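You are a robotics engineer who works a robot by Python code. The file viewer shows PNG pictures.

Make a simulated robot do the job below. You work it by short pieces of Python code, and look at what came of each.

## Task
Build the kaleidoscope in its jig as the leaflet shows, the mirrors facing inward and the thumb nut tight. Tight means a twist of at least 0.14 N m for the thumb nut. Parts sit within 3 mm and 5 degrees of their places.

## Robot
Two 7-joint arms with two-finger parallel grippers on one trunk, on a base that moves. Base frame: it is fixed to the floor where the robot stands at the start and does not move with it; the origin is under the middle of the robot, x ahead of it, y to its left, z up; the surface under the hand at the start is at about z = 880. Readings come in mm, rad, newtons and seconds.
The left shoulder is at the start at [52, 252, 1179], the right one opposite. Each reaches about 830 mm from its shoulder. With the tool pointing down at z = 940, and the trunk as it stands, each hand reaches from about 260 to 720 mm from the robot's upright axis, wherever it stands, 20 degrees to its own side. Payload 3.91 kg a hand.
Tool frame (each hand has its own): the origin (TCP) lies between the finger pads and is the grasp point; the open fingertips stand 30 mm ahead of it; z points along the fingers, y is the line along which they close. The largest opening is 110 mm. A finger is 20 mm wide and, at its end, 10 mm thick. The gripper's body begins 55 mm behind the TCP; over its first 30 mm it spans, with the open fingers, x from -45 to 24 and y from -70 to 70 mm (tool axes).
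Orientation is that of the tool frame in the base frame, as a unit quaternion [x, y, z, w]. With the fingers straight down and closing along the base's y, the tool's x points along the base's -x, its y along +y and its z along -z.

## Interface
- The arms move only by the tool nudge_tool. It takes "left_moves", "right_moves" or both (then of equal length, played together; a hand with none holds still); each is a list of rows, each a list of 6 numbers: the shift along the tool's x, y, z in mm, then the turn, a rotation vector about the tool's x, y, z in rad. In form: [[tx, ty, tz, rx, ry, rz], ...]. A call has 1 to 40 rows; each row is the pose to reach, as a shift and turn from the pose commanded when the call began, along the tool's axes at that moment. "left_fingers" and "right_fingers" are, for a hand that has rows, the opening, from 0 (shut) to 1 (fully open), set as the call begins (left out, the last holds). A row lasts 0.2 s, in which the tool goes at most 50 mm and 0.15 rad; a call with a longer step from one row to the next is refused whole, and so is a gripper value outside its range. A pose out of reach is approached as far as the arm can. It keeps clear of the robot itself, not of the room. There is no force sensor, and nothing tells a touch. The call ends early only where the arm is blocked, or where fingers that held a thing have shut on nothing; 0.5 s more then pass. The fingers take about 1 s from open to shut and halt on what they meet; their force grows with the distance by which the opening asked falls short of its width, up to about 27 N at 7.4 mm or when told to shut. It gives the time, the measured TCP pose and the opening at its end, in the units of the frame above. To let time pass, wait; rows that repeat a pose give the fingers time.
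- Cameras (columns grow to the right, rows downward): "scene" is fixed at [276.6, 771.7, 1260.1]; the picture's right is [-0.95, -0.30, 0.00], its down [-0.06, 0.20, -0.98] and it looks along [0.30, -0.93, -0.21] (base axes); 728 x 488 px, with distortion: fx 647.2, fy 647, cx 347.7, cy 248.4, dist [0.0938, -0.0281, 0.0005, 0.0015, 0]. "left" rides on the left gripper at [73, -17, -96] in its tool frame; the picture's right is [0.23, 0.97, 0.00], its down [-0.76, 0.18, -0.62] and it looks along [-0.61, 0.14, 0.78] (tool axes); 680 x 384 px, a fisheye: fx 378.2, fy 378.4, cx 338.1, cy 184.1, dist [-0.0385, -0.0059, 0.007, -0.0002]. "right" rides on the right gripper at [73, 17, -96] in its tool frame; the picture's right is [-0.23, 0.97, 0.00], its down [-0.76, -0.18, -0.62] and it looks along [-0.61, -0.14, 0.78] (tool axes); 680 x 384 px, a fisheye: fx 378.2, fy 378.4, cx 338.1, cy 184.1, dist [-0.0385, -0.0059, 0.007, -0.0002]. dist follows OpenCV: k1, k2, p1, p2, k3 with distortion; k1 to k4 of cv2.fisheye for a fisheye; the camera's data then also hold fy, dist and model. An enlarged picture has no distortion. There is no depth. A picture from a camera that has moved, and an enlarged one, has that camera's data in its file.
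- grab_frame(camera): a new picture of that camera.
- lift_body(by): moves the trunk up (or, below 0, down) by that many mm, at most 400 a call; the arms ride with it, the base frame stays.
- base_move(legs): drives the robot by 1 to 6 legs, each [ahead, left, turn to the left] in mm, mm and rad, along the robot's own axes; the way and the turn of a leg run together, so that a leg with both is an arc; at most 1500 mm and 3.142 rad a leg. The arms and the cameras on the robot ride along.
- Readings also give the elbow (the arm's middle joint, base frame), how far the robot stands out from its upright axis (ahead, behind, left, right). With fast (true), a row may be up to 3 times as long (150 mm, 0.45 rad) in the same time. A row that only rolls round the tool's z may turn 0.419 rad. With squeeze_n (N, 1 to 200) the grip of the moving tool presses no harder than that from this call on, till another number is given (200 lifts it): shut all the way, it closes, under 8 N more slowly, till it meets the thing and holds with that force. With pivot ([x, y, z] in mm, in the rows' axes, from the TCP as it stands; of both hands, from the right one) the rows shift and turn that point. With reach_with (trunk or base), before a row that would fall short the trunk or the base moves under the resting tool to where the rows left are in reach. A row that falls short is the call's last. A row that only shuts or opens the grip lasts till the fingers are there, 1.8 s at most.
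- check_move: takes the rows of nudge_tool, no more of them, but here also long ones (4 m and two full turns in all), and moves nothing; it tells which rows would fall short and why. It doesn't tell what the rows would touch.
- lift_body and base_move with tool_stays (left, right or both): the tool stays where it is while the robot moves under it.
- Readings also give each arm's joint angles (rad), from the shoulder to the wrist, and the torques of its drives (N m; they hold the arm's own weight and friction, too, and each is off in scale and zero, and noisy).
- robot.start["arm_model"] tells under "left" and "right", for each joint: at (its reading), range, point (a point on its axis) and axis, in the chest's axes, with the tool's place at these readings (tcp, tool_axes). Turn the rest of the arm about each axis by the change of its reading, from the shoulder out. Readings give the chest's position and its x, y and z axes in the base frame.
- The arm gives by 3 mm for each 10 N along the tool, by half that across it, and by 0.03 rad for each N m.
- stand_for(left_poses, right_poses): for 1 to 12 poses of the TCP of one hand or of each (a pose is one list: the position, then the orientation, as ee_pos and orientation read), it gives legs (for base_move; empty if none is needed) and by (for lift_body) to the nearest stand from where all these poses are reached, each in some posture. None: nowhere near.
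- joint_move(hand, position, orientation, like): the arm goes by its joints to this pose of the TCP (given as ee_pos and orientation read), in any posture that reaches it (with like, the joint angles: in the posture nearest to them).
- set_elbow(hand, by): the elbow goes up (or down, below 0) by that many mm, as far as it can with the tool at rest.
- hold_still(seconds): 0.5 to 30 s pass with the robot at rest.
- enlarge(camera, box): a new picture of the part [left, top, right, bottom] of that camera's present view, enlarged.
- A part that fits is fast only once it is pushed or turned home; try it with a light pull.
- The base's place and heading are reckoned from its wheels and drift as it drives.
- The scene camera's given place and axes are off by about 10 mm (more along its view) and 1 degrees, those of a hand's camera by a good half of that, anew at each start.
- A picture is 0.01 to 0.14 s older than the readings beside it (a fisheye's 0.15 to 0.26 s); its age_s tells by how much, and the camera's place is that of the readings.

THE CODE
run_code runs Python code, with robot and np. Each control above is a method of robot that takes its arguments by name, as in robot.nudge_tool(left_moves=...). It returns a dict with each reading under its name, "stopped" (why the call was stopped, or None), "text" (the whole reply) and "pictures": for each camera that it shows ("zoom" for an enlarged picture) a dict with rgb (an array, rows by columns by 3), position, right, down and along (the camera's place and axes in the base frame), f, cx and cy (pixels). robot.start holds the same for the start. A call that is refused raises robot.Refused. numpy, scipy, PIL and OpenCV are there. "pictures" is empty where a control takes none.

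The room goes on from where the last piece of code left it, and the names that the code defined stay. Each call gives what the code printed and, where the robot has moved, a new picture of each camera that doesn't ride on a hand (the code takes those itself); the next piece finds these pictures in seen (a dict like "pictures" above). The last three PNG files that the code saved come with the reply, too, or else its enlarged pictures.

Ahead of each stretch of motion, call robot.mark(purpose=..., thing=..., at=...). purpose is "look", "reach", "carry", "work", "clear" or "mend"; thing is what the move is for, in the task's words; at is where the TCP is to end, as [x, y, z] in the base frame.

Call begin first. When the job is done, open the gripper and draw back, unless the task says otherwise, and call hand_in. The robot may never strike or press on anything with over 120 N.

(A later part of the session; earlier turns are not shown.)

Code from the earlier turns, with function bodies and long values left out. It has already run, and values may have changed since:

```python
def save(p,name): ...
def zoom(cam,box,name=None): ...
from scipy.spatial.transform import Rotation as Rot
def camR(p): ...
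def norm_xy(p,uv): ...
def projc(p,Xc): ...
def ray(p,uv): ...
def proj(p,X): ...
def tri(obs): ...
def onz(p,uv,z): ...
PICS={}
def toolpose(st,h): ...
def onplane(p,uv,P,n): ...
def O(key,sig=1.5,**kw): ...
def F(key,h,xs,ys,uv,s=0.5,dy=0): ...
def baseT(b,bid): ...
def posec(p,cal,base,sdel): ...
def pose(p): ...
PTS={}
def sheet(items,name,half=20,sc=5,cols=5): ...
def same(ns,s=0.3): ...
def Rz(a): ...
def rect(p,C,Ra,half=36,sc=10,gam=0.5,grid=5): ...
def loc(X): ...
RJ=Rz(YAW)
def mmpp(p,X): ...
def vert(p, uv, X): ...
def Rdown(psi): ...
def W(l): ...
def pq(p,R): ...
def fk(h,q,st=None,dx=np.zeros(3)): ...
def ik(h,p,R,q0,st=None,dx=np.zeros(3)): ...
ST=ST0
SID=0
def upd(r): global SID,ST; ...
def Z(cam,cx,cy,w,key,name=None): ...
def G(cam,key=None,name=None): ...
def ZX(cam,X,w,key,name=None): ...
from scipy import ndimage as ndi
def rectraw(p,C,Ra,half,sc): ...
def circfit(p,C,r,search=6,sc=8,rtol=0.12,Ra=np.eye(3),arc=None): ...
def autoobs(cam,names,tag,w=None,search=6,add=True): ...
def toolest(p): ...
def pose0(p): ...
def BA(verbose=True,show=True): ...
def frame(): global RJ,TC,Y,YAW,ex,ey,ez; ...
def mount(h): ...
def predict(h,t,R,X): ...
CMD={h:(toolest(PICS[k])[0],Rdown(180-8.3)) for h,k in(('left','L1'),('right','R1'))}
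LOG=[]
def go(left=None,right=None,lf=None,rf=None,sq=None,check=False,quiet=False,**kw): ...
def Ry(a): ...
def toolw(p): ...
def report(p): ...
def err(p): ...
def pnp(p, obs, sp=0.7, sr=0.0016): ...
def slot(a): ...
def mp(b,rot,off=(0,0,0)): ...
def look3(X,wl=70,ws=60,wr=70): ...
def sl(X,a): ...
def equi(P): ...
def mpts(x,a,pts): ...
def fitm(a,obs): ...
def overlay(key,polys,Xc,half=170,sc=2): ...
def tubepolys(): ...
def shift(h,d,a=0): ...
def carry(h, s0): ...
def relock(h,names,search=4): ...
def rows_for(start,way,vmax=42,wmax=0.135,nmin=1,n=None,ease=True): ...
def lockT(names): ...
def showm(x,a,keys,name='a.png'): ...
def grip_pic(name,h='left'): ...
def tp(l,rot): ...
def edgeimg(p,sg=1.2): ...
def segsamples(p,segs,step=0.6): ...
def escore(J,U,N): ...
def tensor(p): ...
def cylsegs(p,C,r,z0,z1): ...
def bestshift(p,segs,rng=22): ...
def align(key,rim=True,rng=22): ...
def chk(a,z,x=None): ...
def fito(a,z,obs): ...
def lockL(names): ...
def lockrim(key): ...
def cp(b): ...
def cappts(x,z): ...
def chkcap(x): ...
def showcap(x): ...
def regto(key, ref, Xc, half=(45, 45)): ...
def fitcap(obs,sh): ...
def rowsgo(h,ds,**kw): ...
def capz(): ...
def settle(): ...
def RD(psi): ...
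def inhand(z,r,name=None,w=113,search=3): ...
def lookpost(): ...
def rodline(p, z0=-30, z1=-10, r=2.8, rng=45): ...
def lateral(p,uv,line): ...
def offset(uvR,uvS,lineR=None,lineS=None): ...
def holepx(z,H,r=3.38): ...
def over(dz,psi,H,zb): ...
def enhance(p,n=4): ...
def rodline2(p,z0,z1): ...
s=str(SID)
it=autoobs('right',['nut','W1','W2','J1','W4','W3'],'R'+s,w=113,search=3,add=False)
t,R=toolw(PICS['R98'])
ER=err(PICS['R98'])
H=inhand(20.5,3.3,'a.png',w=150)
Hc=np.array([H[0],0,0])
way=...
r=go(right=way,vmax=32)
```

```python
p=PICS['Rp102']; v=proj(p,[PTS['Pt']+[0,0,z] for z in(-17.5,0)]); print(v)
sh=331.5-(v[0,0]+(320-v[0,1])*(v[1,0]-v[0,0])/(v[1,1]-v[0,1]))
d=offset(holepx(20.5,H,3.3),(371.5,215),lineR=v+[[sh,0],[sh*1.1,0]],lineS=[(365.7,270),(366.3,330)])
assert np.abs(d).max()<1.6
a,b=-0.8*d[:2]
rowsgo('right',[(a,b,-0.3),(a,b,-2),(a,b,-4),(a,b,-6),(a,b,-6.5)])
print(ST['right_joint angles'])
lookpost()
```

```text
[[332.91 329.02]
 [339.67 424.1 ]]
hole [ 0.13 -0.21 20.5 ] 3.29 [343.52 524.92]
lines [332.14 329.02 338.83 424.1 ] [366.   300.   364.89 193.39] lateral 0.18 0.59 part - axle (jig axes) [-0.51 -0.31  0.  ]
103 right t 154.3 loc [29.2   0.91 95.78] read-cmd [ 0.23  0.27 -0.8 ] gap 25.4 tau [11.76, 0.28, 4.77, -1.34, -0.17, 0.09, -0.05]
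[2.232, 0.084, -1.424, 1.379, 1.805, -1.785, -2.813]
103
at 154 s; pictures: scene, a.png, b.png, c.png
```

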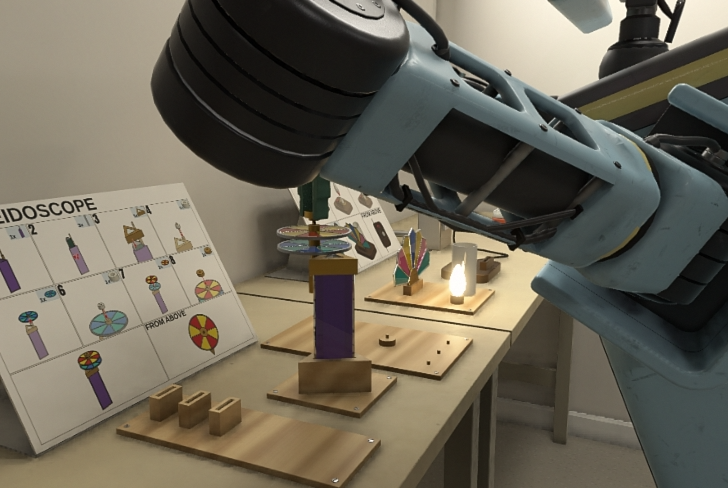

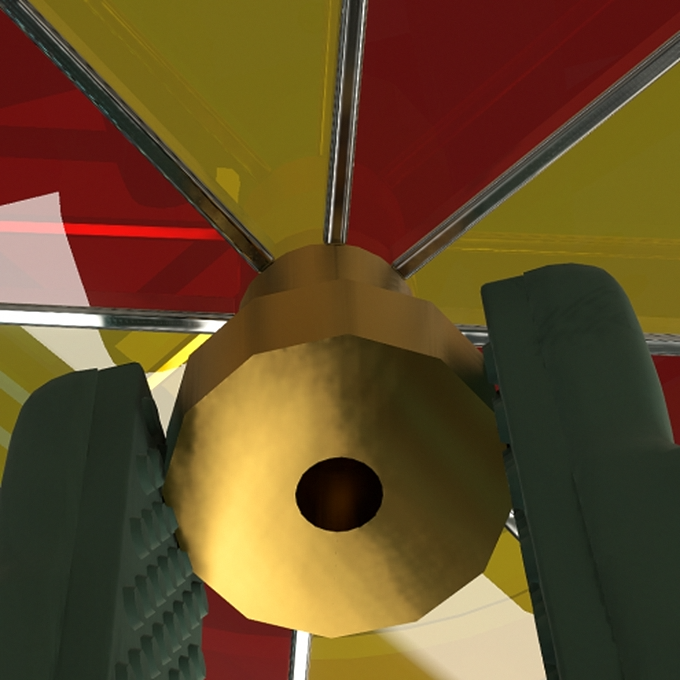

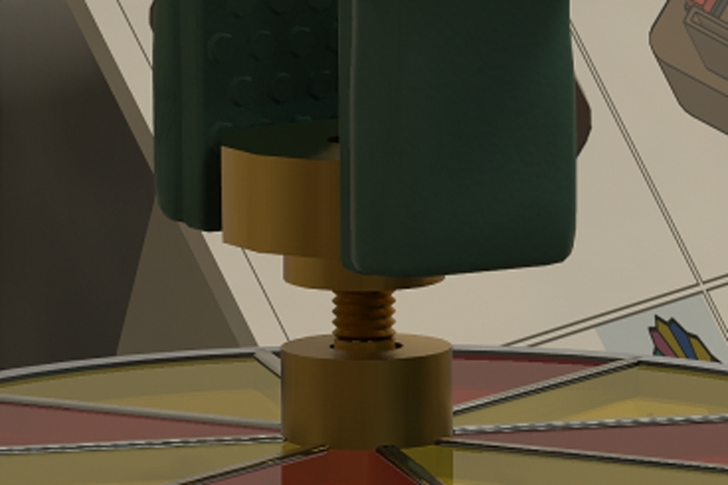

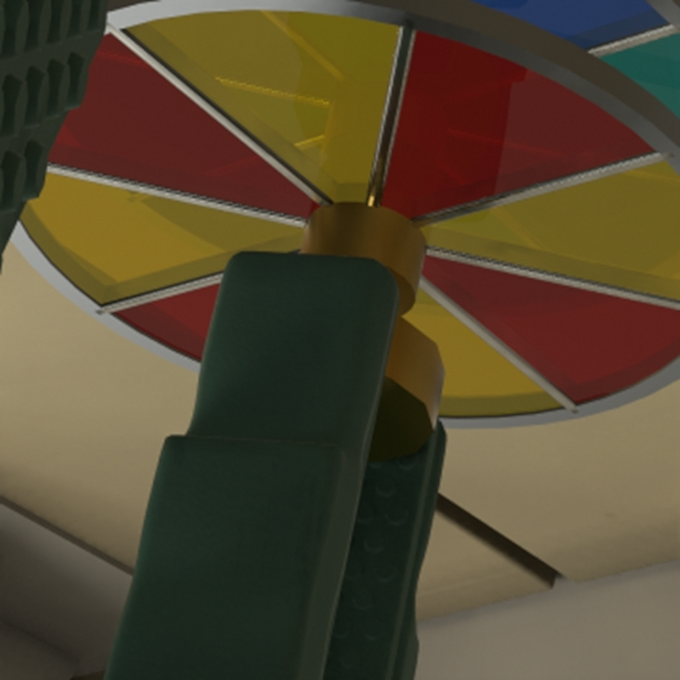

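```python
robot.mark(purpose='work',thing='thumb nut',at=(PTS['Pt']+[0,0,24]).round().tolist())
def roll(ang,dz=0,pre=0,step=0.4,**kw):
    n=int(np.ceil(abs(ang)/step)); rows=([[0,0,pre,0,0,0]] if pre else [])+[[0,0,pre+dz*(i+1)/n,0,0,ang*(i+1)/n] for i in range(n)]
    r=upd(robot.nudge_tool(right_moves=[[float(v) for v in w] for w in rows],**kw)); t0,R0_=CMD['right']
    CMD['right']=(t0+R0_[:,2]*(pre+dz),R0_@Rz(ang)); t,R=toolpose(r,'right')
    print(SID,'t',r['time'],'read-cmd',(t-CMD['right'][0])@RJ,np.degrees(Rot.from_matrix(R@CMD['right'][1].T).as_rotvec())@RJ,'gap',r['right_finger_gap'],'\n q',r['right_joint angles'],'tau',r['right_joint torques']); return r
try: roll(np.pi,0.6,1.0)
except robot.Refused as e: print(e); roll(np.pi,0,1.5)
lookpost()
```

```text
104 t 156.6 read-cmd [ 0.46 -0.61 -0.8 ] [-0.32  0.2  -0.1 ] gap 25.6 
 q [2.428, 0.087, -1.698, 1.379, 2.042, -1.583, 0.248] tau [11.45, 1.54, 4.42, -2.47, 0.02, -0.01, -0.11]
104
at 157 s; pictures: scene, a.png, b.png, c.png
```

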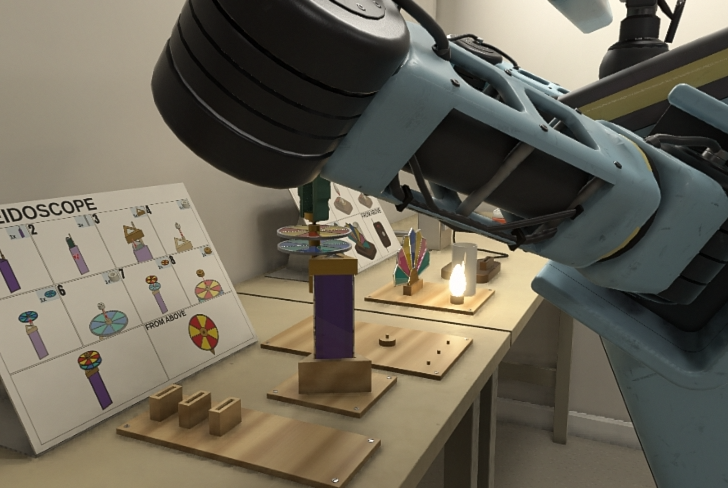

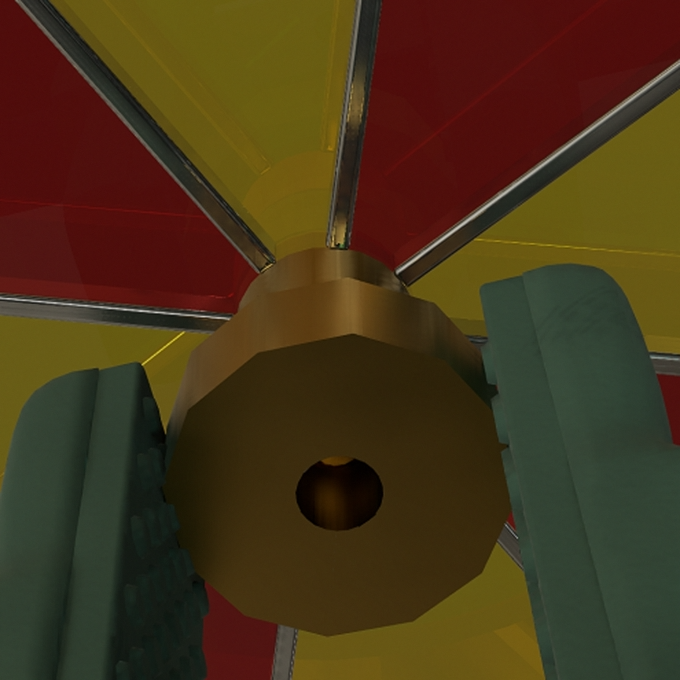

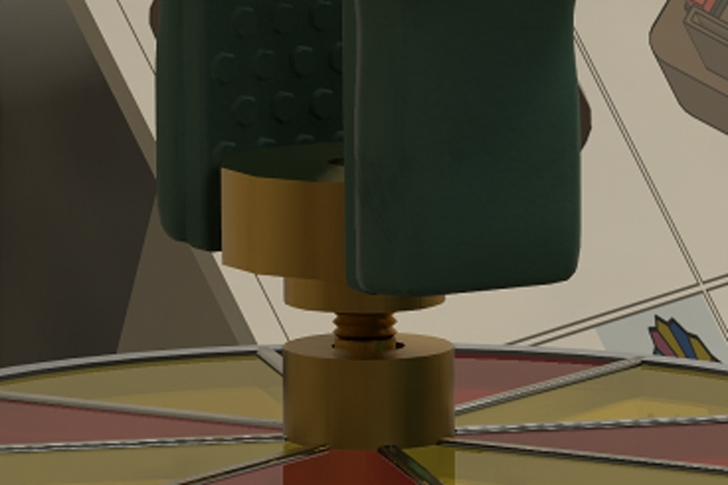

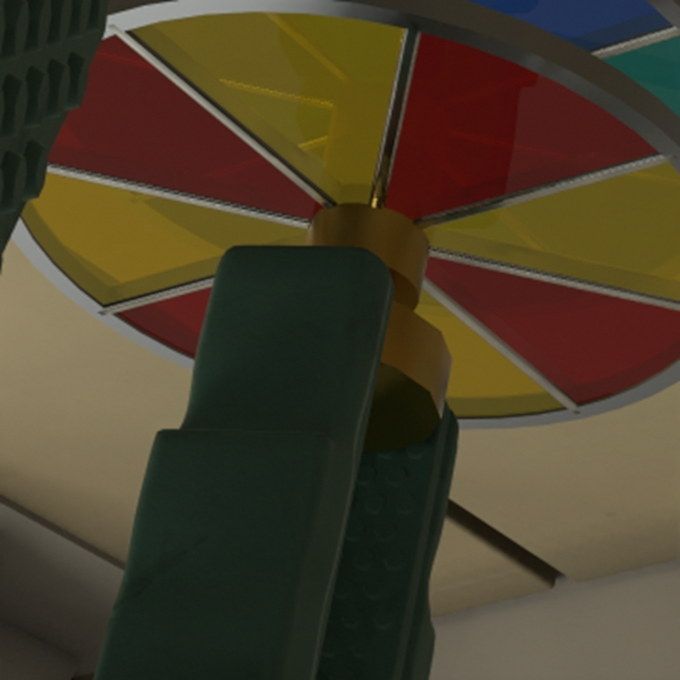

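```python
def nutz(show=None):
    s=str(SID); p=ZX('scene',PTS['Pt'],50,'Sp'+s,show); im=ndi.gaussian_filter(p['rgb'].astype(float),(0.8,1.5,0))
    col=im[:,312:326].mean(1); y=(col[:,0]-col[:,2])/(col.sum(1)+20)   # brass against the wall
    print('brass rows',[int(i) for i in np.where(np.diff((y>0.19).astype(int)))[0] if 200<i<460])
nutz()
rowsgo('right',[(0,0,-1.5),(0,0,-2)]); nutz('a.png')
```

```text
brass rows [310, 356]
105 right t 157.0 loc [29.33  0.02 94.18] read-cmd [ 0.36 -0.62  1.2 ] gap 25.6 tau [9.97, 1.33, 3.74, -1.31, -0.01, 0.15, -0.04]
brass rows [310, 356]
at 157 s; pictures: scene, a.png
```

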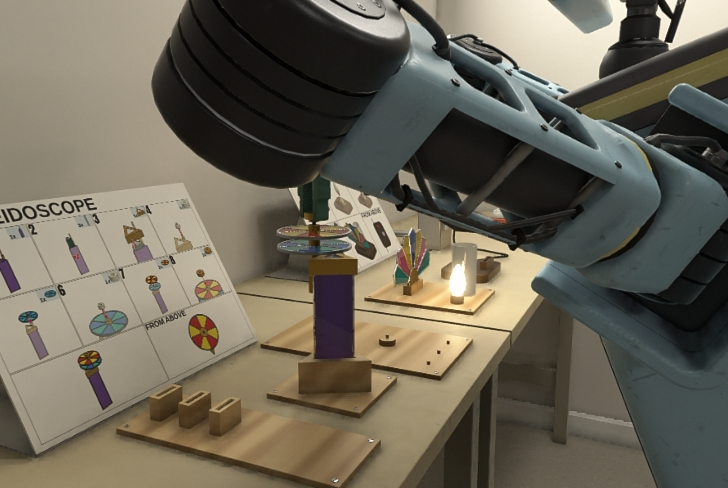

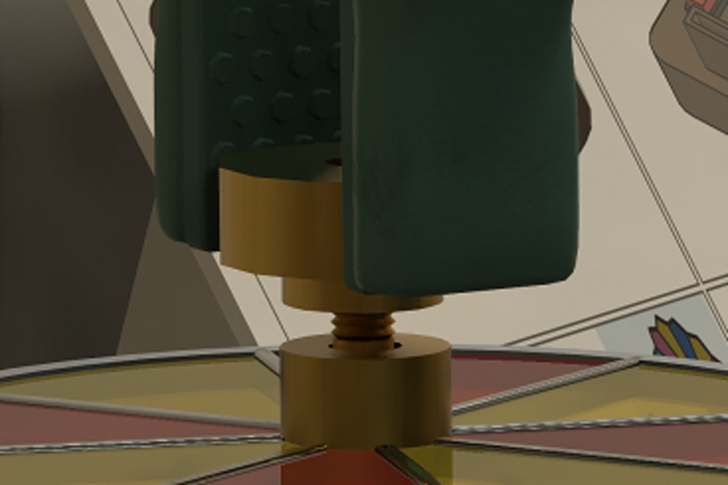

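```python
r=roll(2*np.pi/3); nutz('a.png'); print([l for l in r['text'].split('\n') if 'allow' in l])
```

```text
106 t 158.6 read-cmd [-0.38 -0.43 -0.3 ] [-0.16  0.05 -0.21] gap 24.5 
 q [2.613, 0.035, -1.974, 1.381, 2.297, -1.396, 2.224] tau [10.27, 2.17, 2.78, -3.55, 0.1, -0.01, 0.0]
brass rows [313, 356]
["right joints allow a turn about the tool's z of: [1.047, -5.411]"]
at 159 s; pictures: scene, a.png
```

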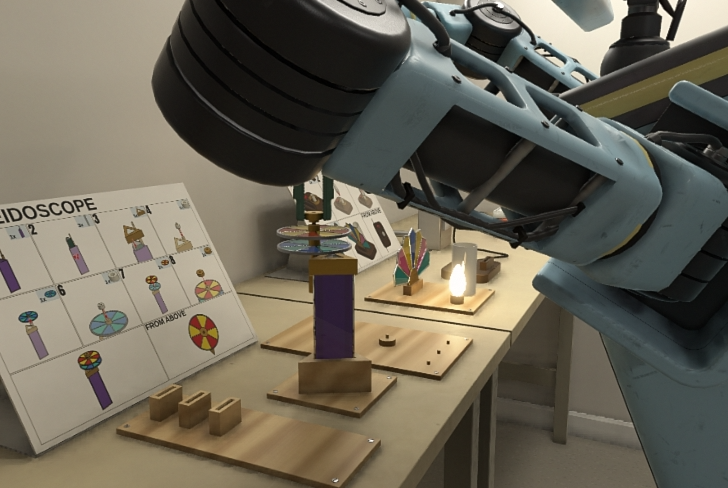

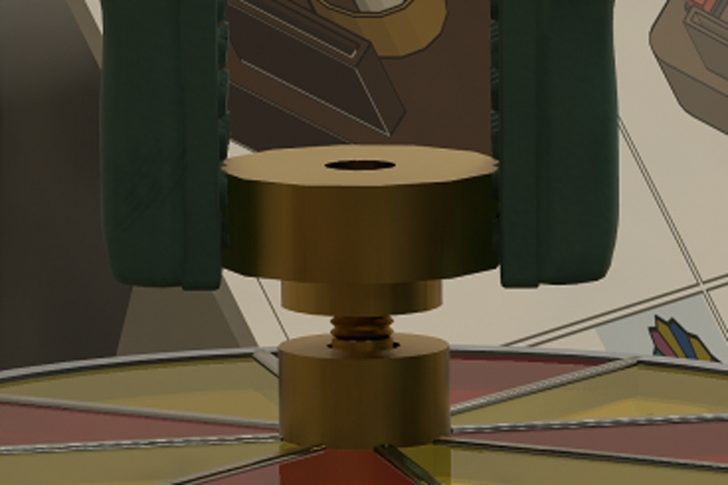

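```python
def roll(ang,dz=0,step=0.405,first=False,**kw):
    n=int(np.ceil(abs(ang)/step)); rows=([[0]*6] if first else [])+[[0,0,dz*(i+1)/n,0,0,ang*(i+1)/n] for i in range(n)]
    r=upd(robot.nudge_tool(right_moves=[[float(v) for v in w] for w in rows],**kw)); t0,R0_=CMD['right']
    CMD['right']=(t0+R0_[:,2]*dz,R0_@Rz(ang)); t,R=toolpose(r,'right')
    print(SID,'t',r['time'],'read-cmd',(t-CMD['right'][0])@RJ,np.degrees(Rot.from_matrix(R@CMD['right'][1].T).as_rotvec())@RJ,'gap',r['right_finger_gap'],'\n q',r['right_joint angles'],'tau',r['right_joint torques'],r['right_elbow'])
    assert not r['stopped']; return r
A300=np.radians(300)
roll(-A300,first=True,right_fingers=35/110); nutz('a.png')
G('right','R'+str(SID)); ZX('right',PTS['Pt']+[0,0,5],150,'Rp'+str(SID),'b.png');
```

```text
107 t 162.1 read-cmd [-1.11 -0.94 -1.4 ] [-0.36  0.04  0.05] gap 35.6 
 q [2.208, 0.084, -1.405, 1.382, 1.782, -1.796, -2.815] tau [12.12, 0.11, 4.67, -0.78, 0.04, 0.09, 0.02] [445.0, -309.4, 1265.9]
brass rows [313, 355]
at 162 s; pictures: scene, a.png, b.png
```

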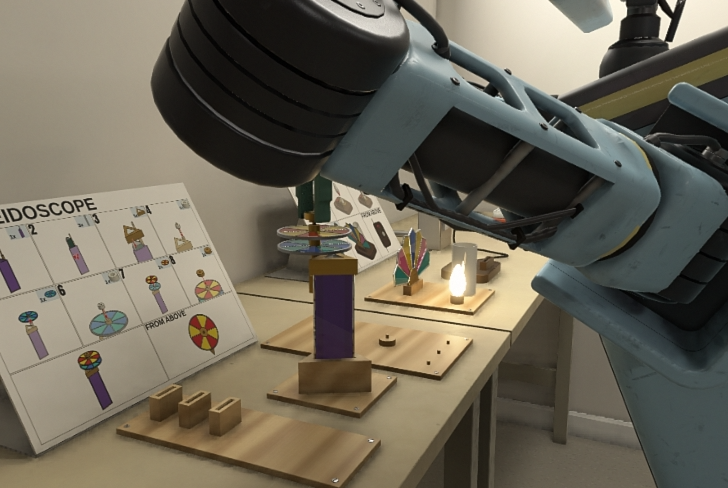

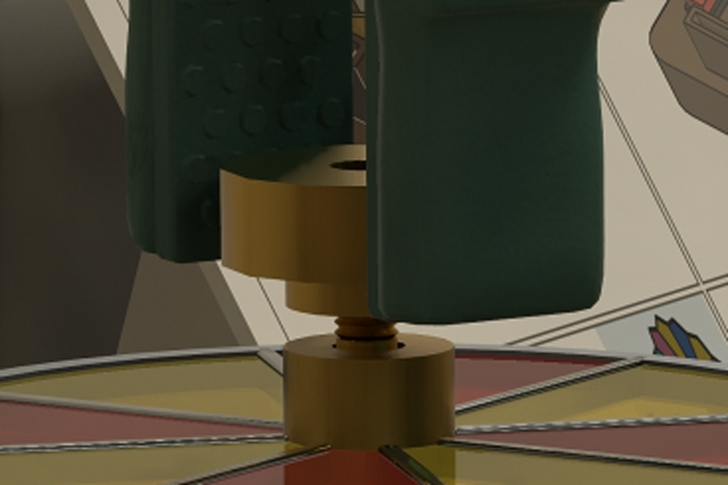

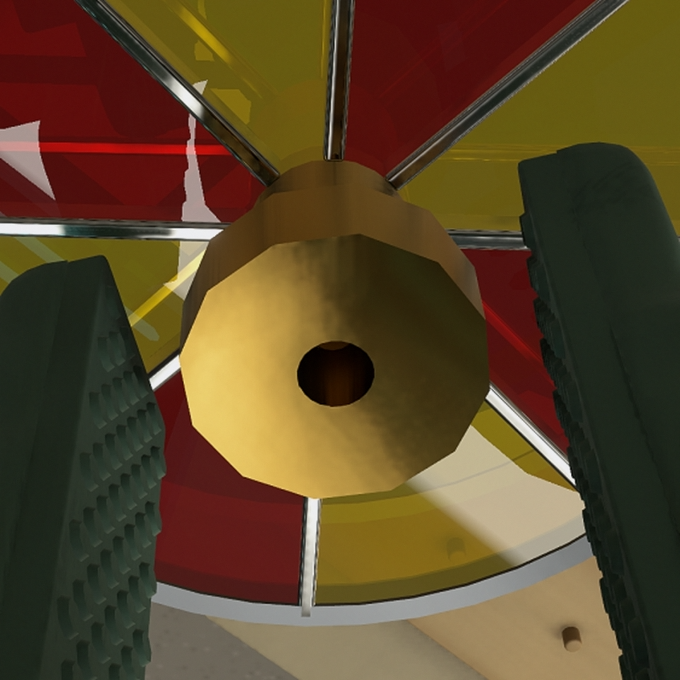

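```python
def grip(sq):
    r=upd(robot.nudge_tool(right_moves=[[0.]*6],right_fingers=0,squeeze_n=sq)); print('grip',r['time'],r['right_finger_gap']); return r
grip(16)
if ST['right_finger_gap']>27.5: grip(16)
roll(A300,0.9); nutz('a.png')
roll(-A300,first=True,right_fingers=35/110)
grip(16)
if ST['right_finger_gap']>27.5: grip(16)
roll(A300,0.9); nutz('b.png')
```

```text
grip 162.9 25.9
109 t 165.9 read-cmd [-0.07 -1.19 -0.5 ] [-0.21  0.2  -0.21] gap 25.9 
 q [2.599, 0.044, -1.946, 1.386, 2.269, -1.412, 2.241] tau [11.2, 2.59, 3.7, -3.62, 0.05, 0.06, -0.12] [400.2, -293.0, 1365.8]
brass rows [322, 356]
110 t 169.4 read-cmd [ 0.12 -1.07 -1.  ] [-0.67  0.1   0.05] gap 35.0 
 q [2.201, 0.082, -1.403, 1.382, 1.775, -1.799, -2.815] tau [12.47, 0.32, 4.91, -0.78, -0.13, 0.02, -0.07] [447.5, -307.3, 1262.7]
grip 170.2 25.9
112 t 173.5 read-cmd [-0.68 -0.48 -0.2 ] [-0.36  0.41  0.04] gap 26.2 
 q [2.59, 0.044, -1.941, 1.382, 2.262, -1.419, 2.241] tau [11.78, 3.49, 4.43, -3.99, -0.12, 0.12, -0.15] [401.3, -291.3, 1364.6]
brass rows [202, 331, 356]
at 174 s; pictures: scene, a.png, b.png
```

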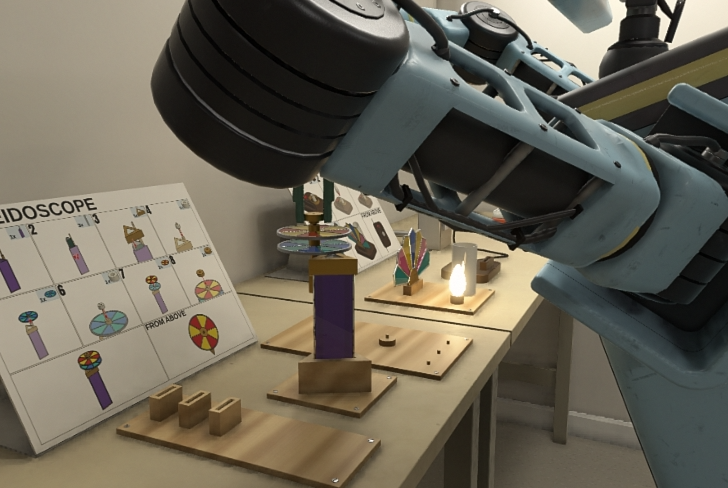

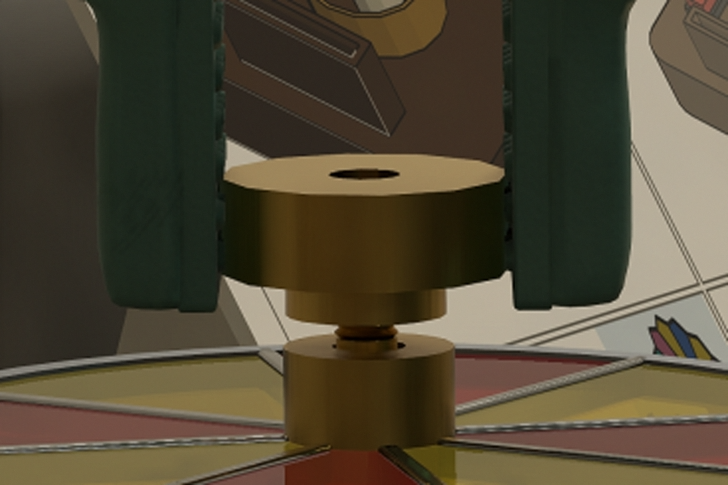

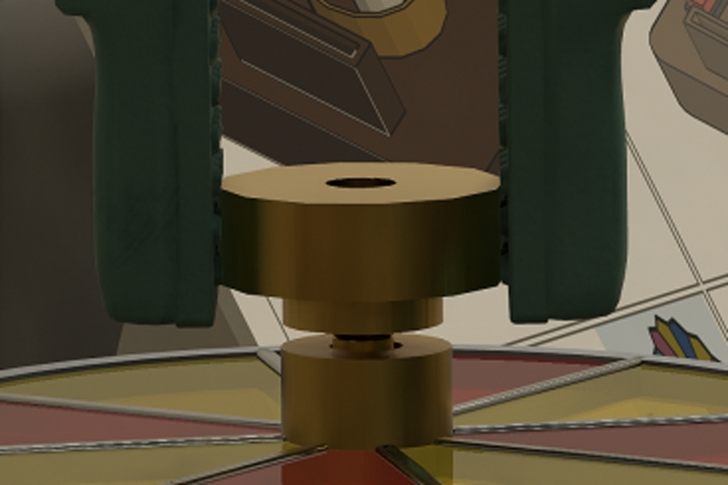

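```python
def stroke(name):
    roll(-A300,first=True,right_fingers=35/110)
    grip(16)
    if ST['right_finger_gap']>27.5: grip(16)
    roll(A300,0.84); nutz(name)
stroke('a.png')
assert abs(ST['right_joint torques'][6]+0.07)<0.17
stroke('b.png')
```

```text
113 t 177.0 read-cmd [-0.88  0.2   0.4 ] [-0.67  0.1   0.16] gap 34.8 
 q [2.19, 0.077, -1.384, 1.381, 1.761, -1.817, -2.812] tau [12.24, 1.14, 4.99, -0.23, 0.02, 0.16, 0.0] [446.2, -305.7, 1260.1]
grip 178.5 24.5
115 t 181.6 read-cmd [-0.4  -0.34 -0.16] [-0.36  0.15 -0.3 ] gap 24.5 
 q [2.578, 0.052, -1.92, 1.386, 2.241, -1.428, 2.257] tau [10.41, 3.11, 2.87, -2.78, -0.09, 0.03, -0.01] [403.3, -292.4, 1361.8]
brass rows [211, 342, 353]
116 t 185.1 read-cmd [ 0.28 -0.14 -0.56] [-0.36  0.04  0.05] gap 35.3 
 q [2.185, 0.08, -1.382, 1.386, 1.758, -1.813, -2.81] tau [12.04, 0.8, 5.04, -0.13, -0.11, 0.16, 0.01] [447.6, -311.1, 1259.6]
grip 186.0 26.1
118 t 189.3 read-cmd [-0.55 -0.67 -2.42] [-0.36  0.15 -0.3 ] gap 24.6 
 q [2.562, 0.054, -1.911, 1.389, 2.225, -1.431, 2.264] tau [11.99, 2.28, 3.81, -3.09, 0.01, 0.21, -0.1] [404.7, -293.9, 1360.2]
brass rows [218]
at 189 s; pictures: scene, a.png, b.png
```

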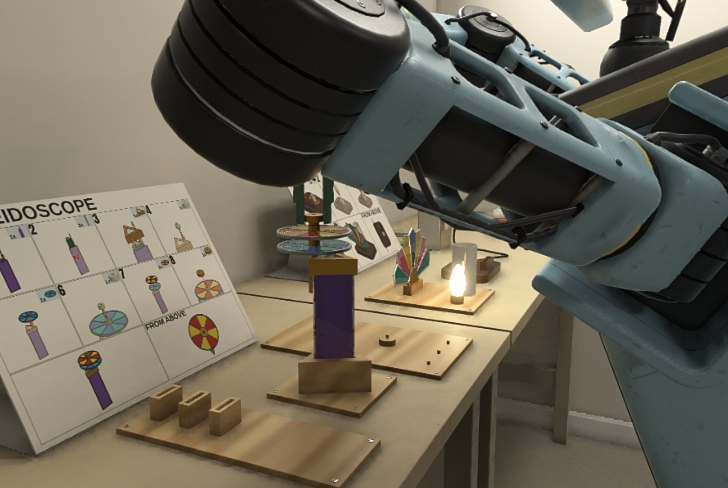

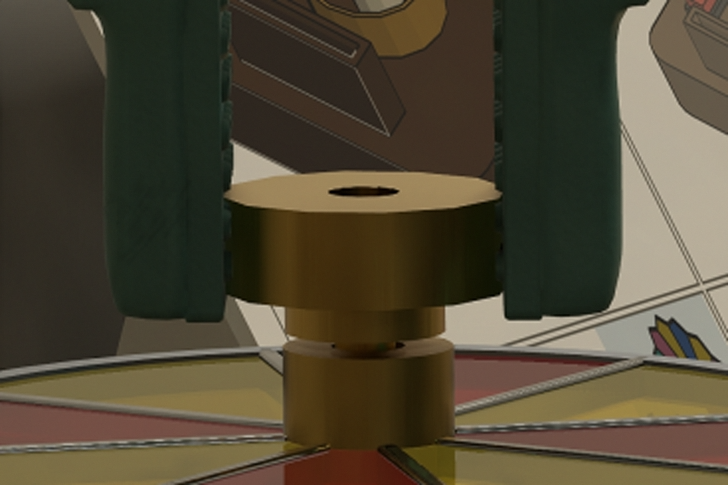

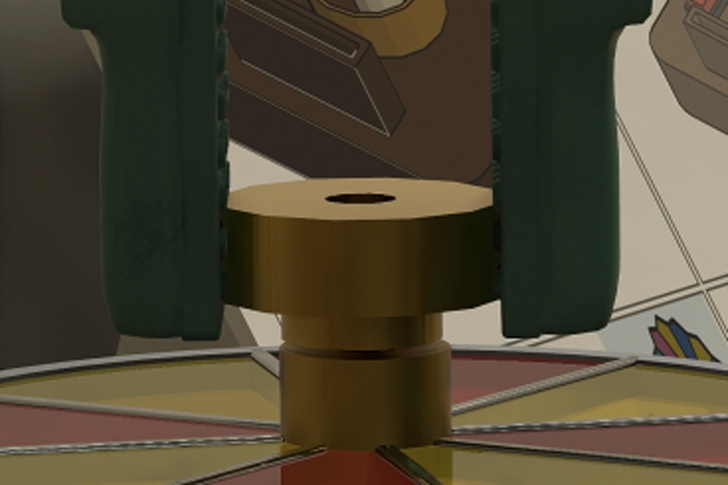

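```python
roll(-A300,first=True,right_fingers=35/110)
grip(20)
if ST['right_finger_gap']>27.5: grip(20)
roll(np.radians(180),1.0); nutz('a.png')
def nutang(name=None):
    s=str(SID); p=G('right','R'+s); t,R=toolw(p); z=18.5; q=ZX('right',t+R@[0,0,z],150,'Rn'+s,name)
    X,rr,sc_,uv=circfit(q,t+R@[0,0,z],3.3,3,sc=12,Ra=R,rtol=0.06); J=tensor(q); best=[]
    for a in np.arange(0,30,0.5):
        for rad in (13.3,13.45,13.6):
            V=[X+R@[rad*np.cos(b),rad*np.sin(b),0] for b in np.radians(a+30*np.arange(13))]
            U,N=segsamples(q,list(zip(V[:-1],V[1:])),0.7); best.append((escore(J,U,N)/len(U),a,rad))
    print('nut corners at',max(best)[1:],'hole',(X-t)@R)
nutang('b.png')
```

```text
119 t 192.8 read-cmd [-0.72 -0.19 -2.02] [-0.36  0.04  0.05] gap 34.5 
 q [2.182, 0.08, -1.377, 1.388, 1.752, -1.817, -2.81] tau [12.08, 0.1, 4.61, -0.97, -0.1, 0.07, -0.04] [447.7, -308.4, 1257.1]
grip 194.0 25.6
121 t 196.2 read-cmd [-0.81  0.4  -1.62] [-0.32  0.2   0.31] gap 24.9 
 q [2.361, 0.094, -1.628, 1.389, 1.965, -1.627, 0.276] tau [11.98, 1.19, 4.89, -2.49, -0.26, 0.1, 0.14] [432.6, -311.0, 1306.4]
brass rows [217]
nut corners at (np.float64(18.0), 13.6) hole [-0.09 -0.35 18.5 ]
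at 196 s; pictures: scene, a.png, b.png
```

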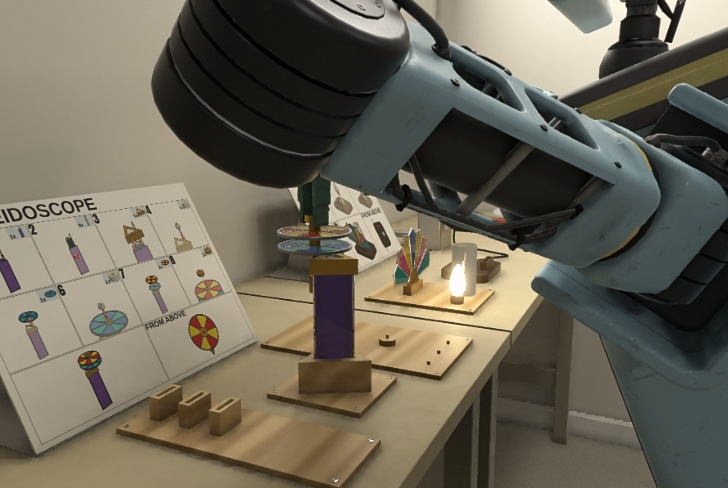

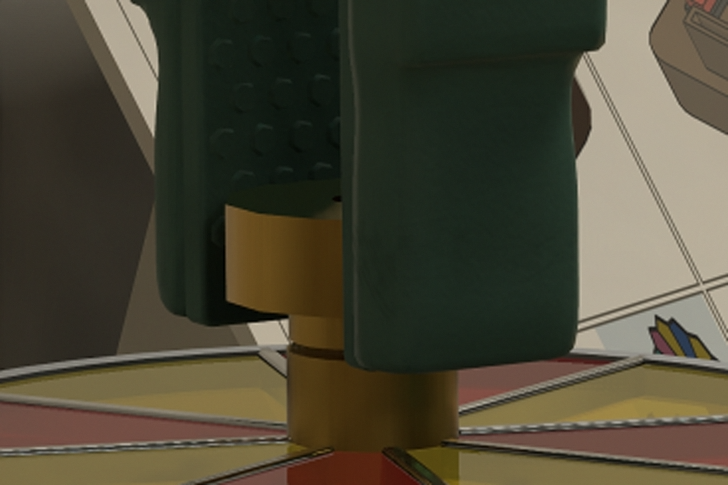

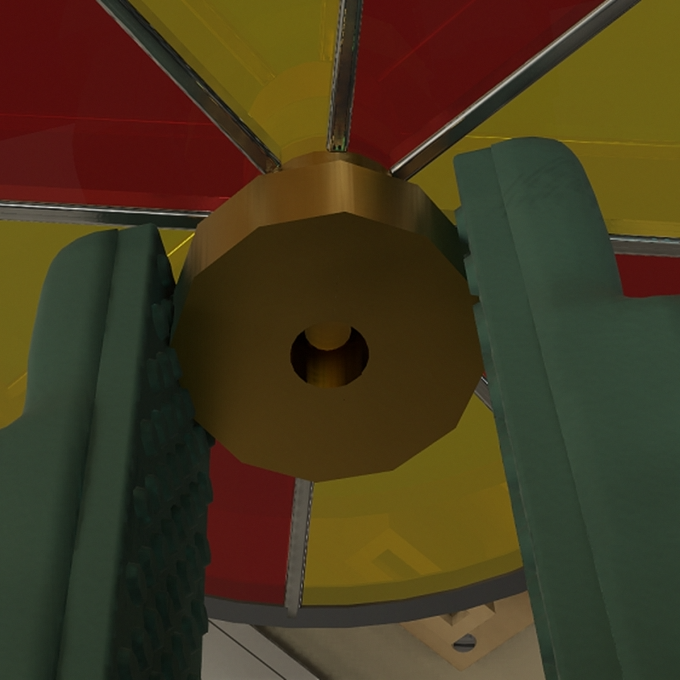

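```python
idle=[r['right_joint torques'][6] for s,h,c,r in LOG if s<104]; print('idle',np.mean(idle),np.std(idle),len(idle))
for i in range(2):
    roll(np.radians(4)); nutang()
nutz('a.png')
```

```text
idle -0.07010638297872339 0.029517203092544506 94
122 t 196.7 read-cmd [-0.81  0.4  -1.62] [-0.32  0.2   0.52] gap 25.5 
 q [2.363, 0.094, -1.632, 1.389, 1.969, -1.623, 0.339] tau [12.4, 1.65, 4.47, -1.79, 0.03, 0.08, 0.18] [430.6, -311.5, 1309.2]
nut corners at (np.float64(16.0), 13.6) hole [-0.02 -0.36 18.5 ]
123 t 197.5 read-cmd [-0.81  0.4  -1.62] [-0.42  0.14  0.09] gap 25.6 
 q [2.367, 0.094, -1.635, 1.391, 1.972, -1.62, 0.414] tau [12.16, 1.35, 4.23, -1.66, 0.05, 0.09, 0.09] [431.9, -311.5, 1304.9]
nut corners at (np.float64(9.5), 13.6) hole [ 0.02 -0.36 18.5 ]
brass rows [248, 259, 261, 348, 355]
at 198 s; pictures: scene, a.png
```

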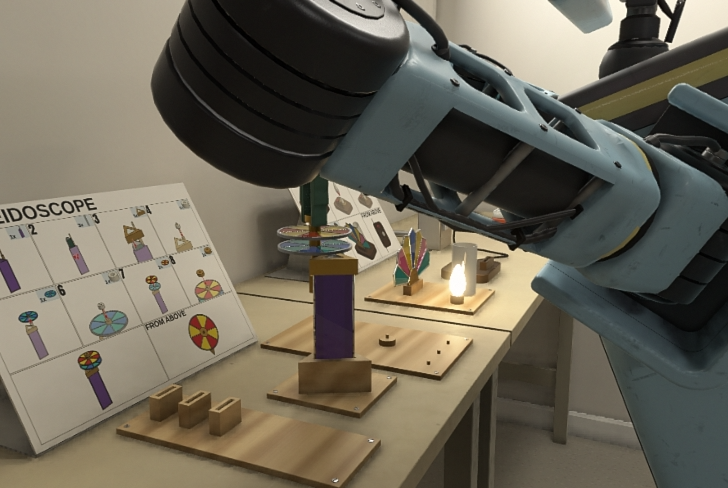

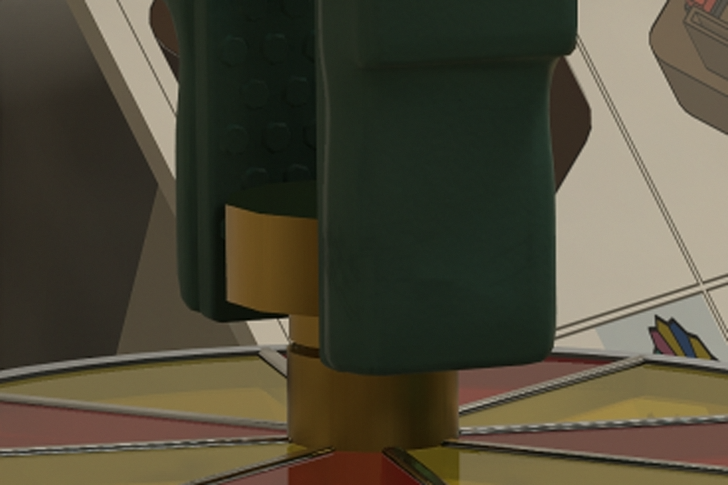

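```python
roll(np.radians(16),first=True,right_fingers=0,squeeze_n=200); nutang()
roll(np.radians(6)); nutang(); nutz('a.png')
```

```text
124 t 198.4 read-cmd [-0.68  0.22 -1.72] [-0.3   0.21  0.02] gap 25.6 
 q [2.389, 0.091, -1.67, 1.389, 2.002, -1.595, 0.684] tau [12.36, 1.26, 4.68, -1.93, 0.09, 0.1, 0.07] [427.9, -309.5, 1317.1]
nut corners at (np.float64(24.5), 13.6) hole [-0.05 -0.37 18.5 ]
125 t 198.9 read-cmd [-0.59  0.23 -1.72] [-0.3   0.21  0.04] gap 25.5 
 q [2.395, 0.091, -1.677, 1.389, 2.007, -1.59, 0.785] tau [12.42, 1.42, 4.59, -1.9, 0.2, 0.15, -0.03] [426.1, -310.4, 1314.1]
nut corners at (np.float64(20.0), 13.6) hole [-0.03 -0.37 18.5 ]
brass rows [373]
at 199 s; pictures: scene, a.png
```

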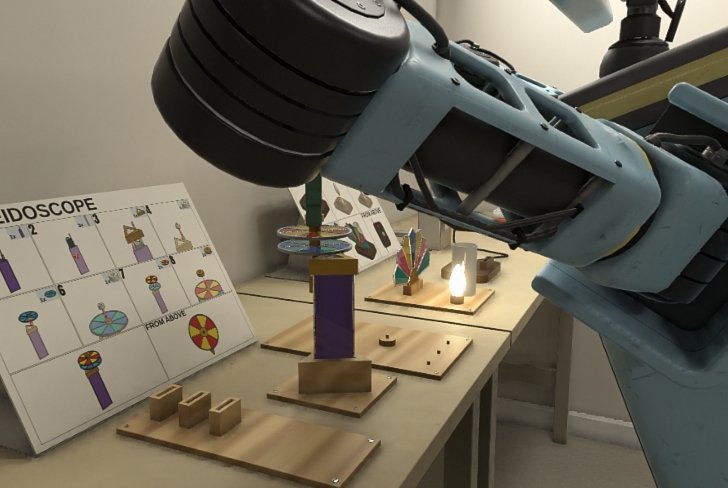

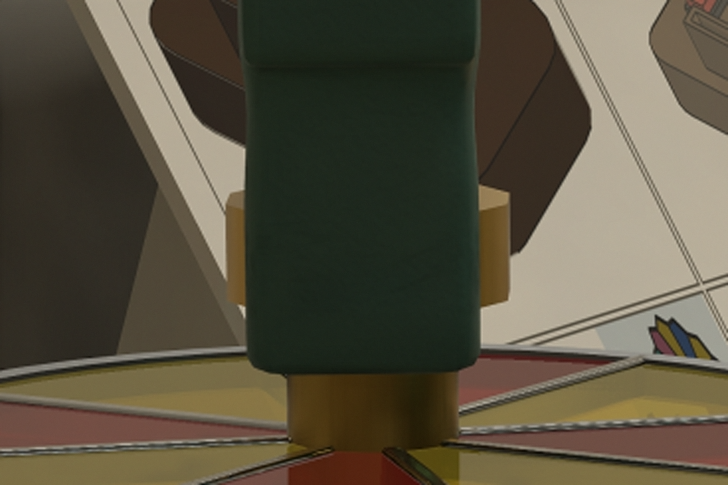

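```python
roll(np.radians(5)); nutang()
roll(np.radians(3.5)); nutang(); nutz('a.png')
```

```text
126 t 199.5 read-cmd [-0.59  0.23 -1.72] [-0.32  0.32 -0.29] gap 24.8 
 q [2.407, 0.089, -1.696, 1.388, 2.025, -1.578, 0.871] tau [12.27, 1.36, 4.52, -2.22, 0.14, 0.14, -0.18] [426.6, -308.3, 1319.2]
nut corners at (np.float64(12.0), 13.6) hole [-0.05 -0.36 18.5 ]
127 t 199.9 read-cmd [-0.59  0.23 -1.72] [-0.43  0.29  0.43] gap 24.2 
 q [2.409, 0.089, -1.7, 1.388, 2.028, -1.576, 0.918] tau [12.22, 1.53, 4.38, -2.04, 0.19, 0.14, 0.1] [424.9, -306.6, 1321.0]
nut corners at (np.float64(11.5), 13.6) hole [-0.09 -0.36 18.5 ]
brass rows [372]
at 200 s; pictures: scene, a.png
```

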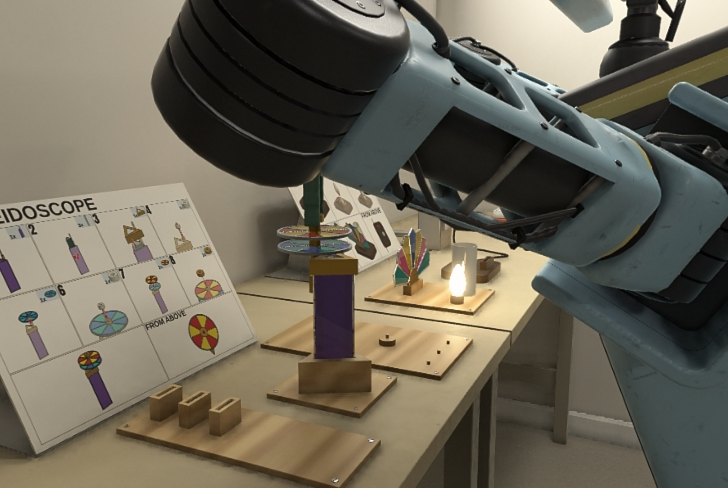

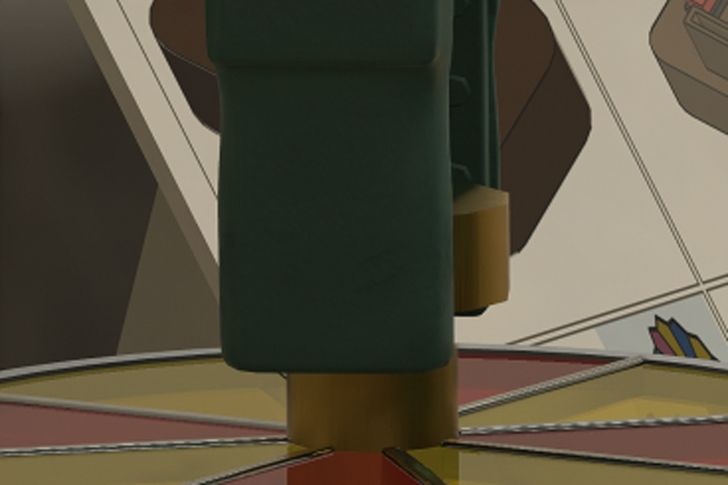

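```python
robot.mark(purpose='clear',thing='thumb nut',at=W([-50,-150,160]).round().tolist())
go(right=[CMD['right']],rf=70)
assert ST['right_finger_gap']>40
go(right=[shift('right',[0,0,45]),(W([-50,-150,160]),CMD['right'][1])],rf=110,vmax=36)
s=str(SID); G('right','R'+s); G('left','L'+s)
ZX('scene',W([15,0,35]),130,'F1','a.png'); ZX('left',W([25,0,45]),130,'F2','b.png'); ZX('scene',W([10,0,-45]),330,'F3','c.png'); nutz()
ZX('scene',W([0,0,8]),70,'S'+s); capz()
```

```text
128 right t 200.6 loc [28.29  0.88 86.78] read-cmd [-0.68  0.22 -1.72] [-0.32  0.32  0.09] gap 70.0 
   q [2.409, 0.089, -1.7, 1.388, 2.028, -1.576, 0.923] tau [11.37, 1.84, 4.59, -2.25, 0.02, 0.12, -0.06] chest [142.9, -14.3, 1186.7]
129 right t 202.7 loc [ -50.57 -150.6   158.28] read-cmd [-0.57 -0.6  -1.72] [-0.32  0.32 -0.02] gap 109.9 
   q [2.58, 0.564, -1.607, 1.862, 2.161, -1.7, 0.981] tau [9.76, -1.91, 4.09, -2.84, 0.14, 0.07, -0.09] chest [142.9, -14.3, 1186.6]
brass rows [218]
cap bottom z -6.777993647916533 side -0.31700483788928474
at 203 s; pictures: scene, a.png, b.png, c.png
```

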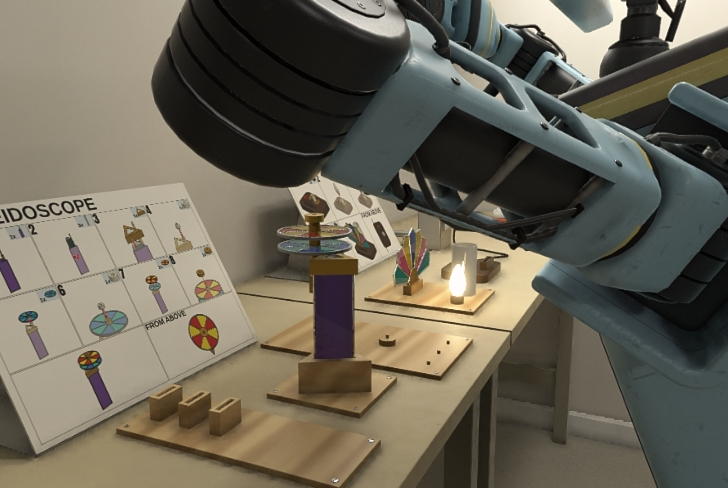

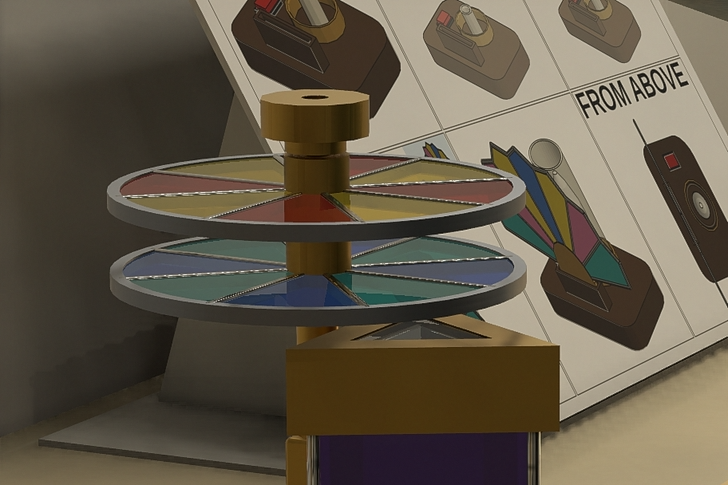

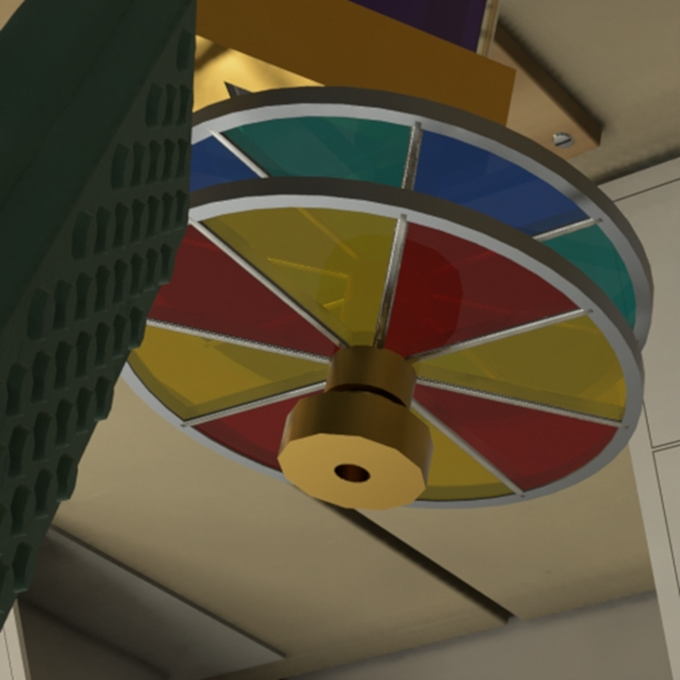

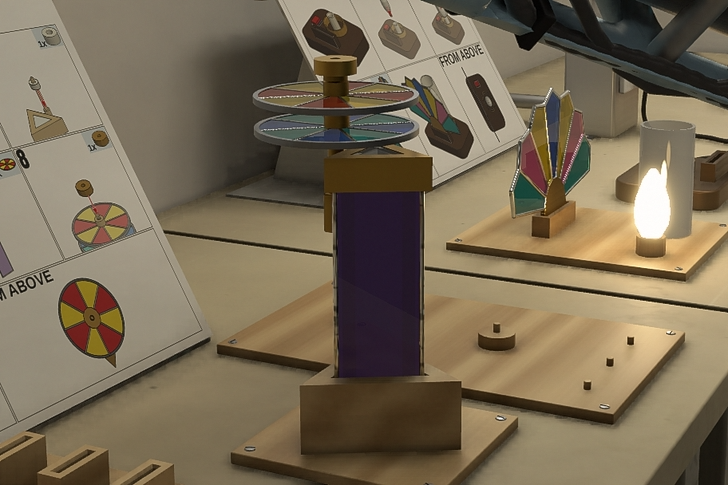

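Request:
hand_in()

```text
Handed in.
```

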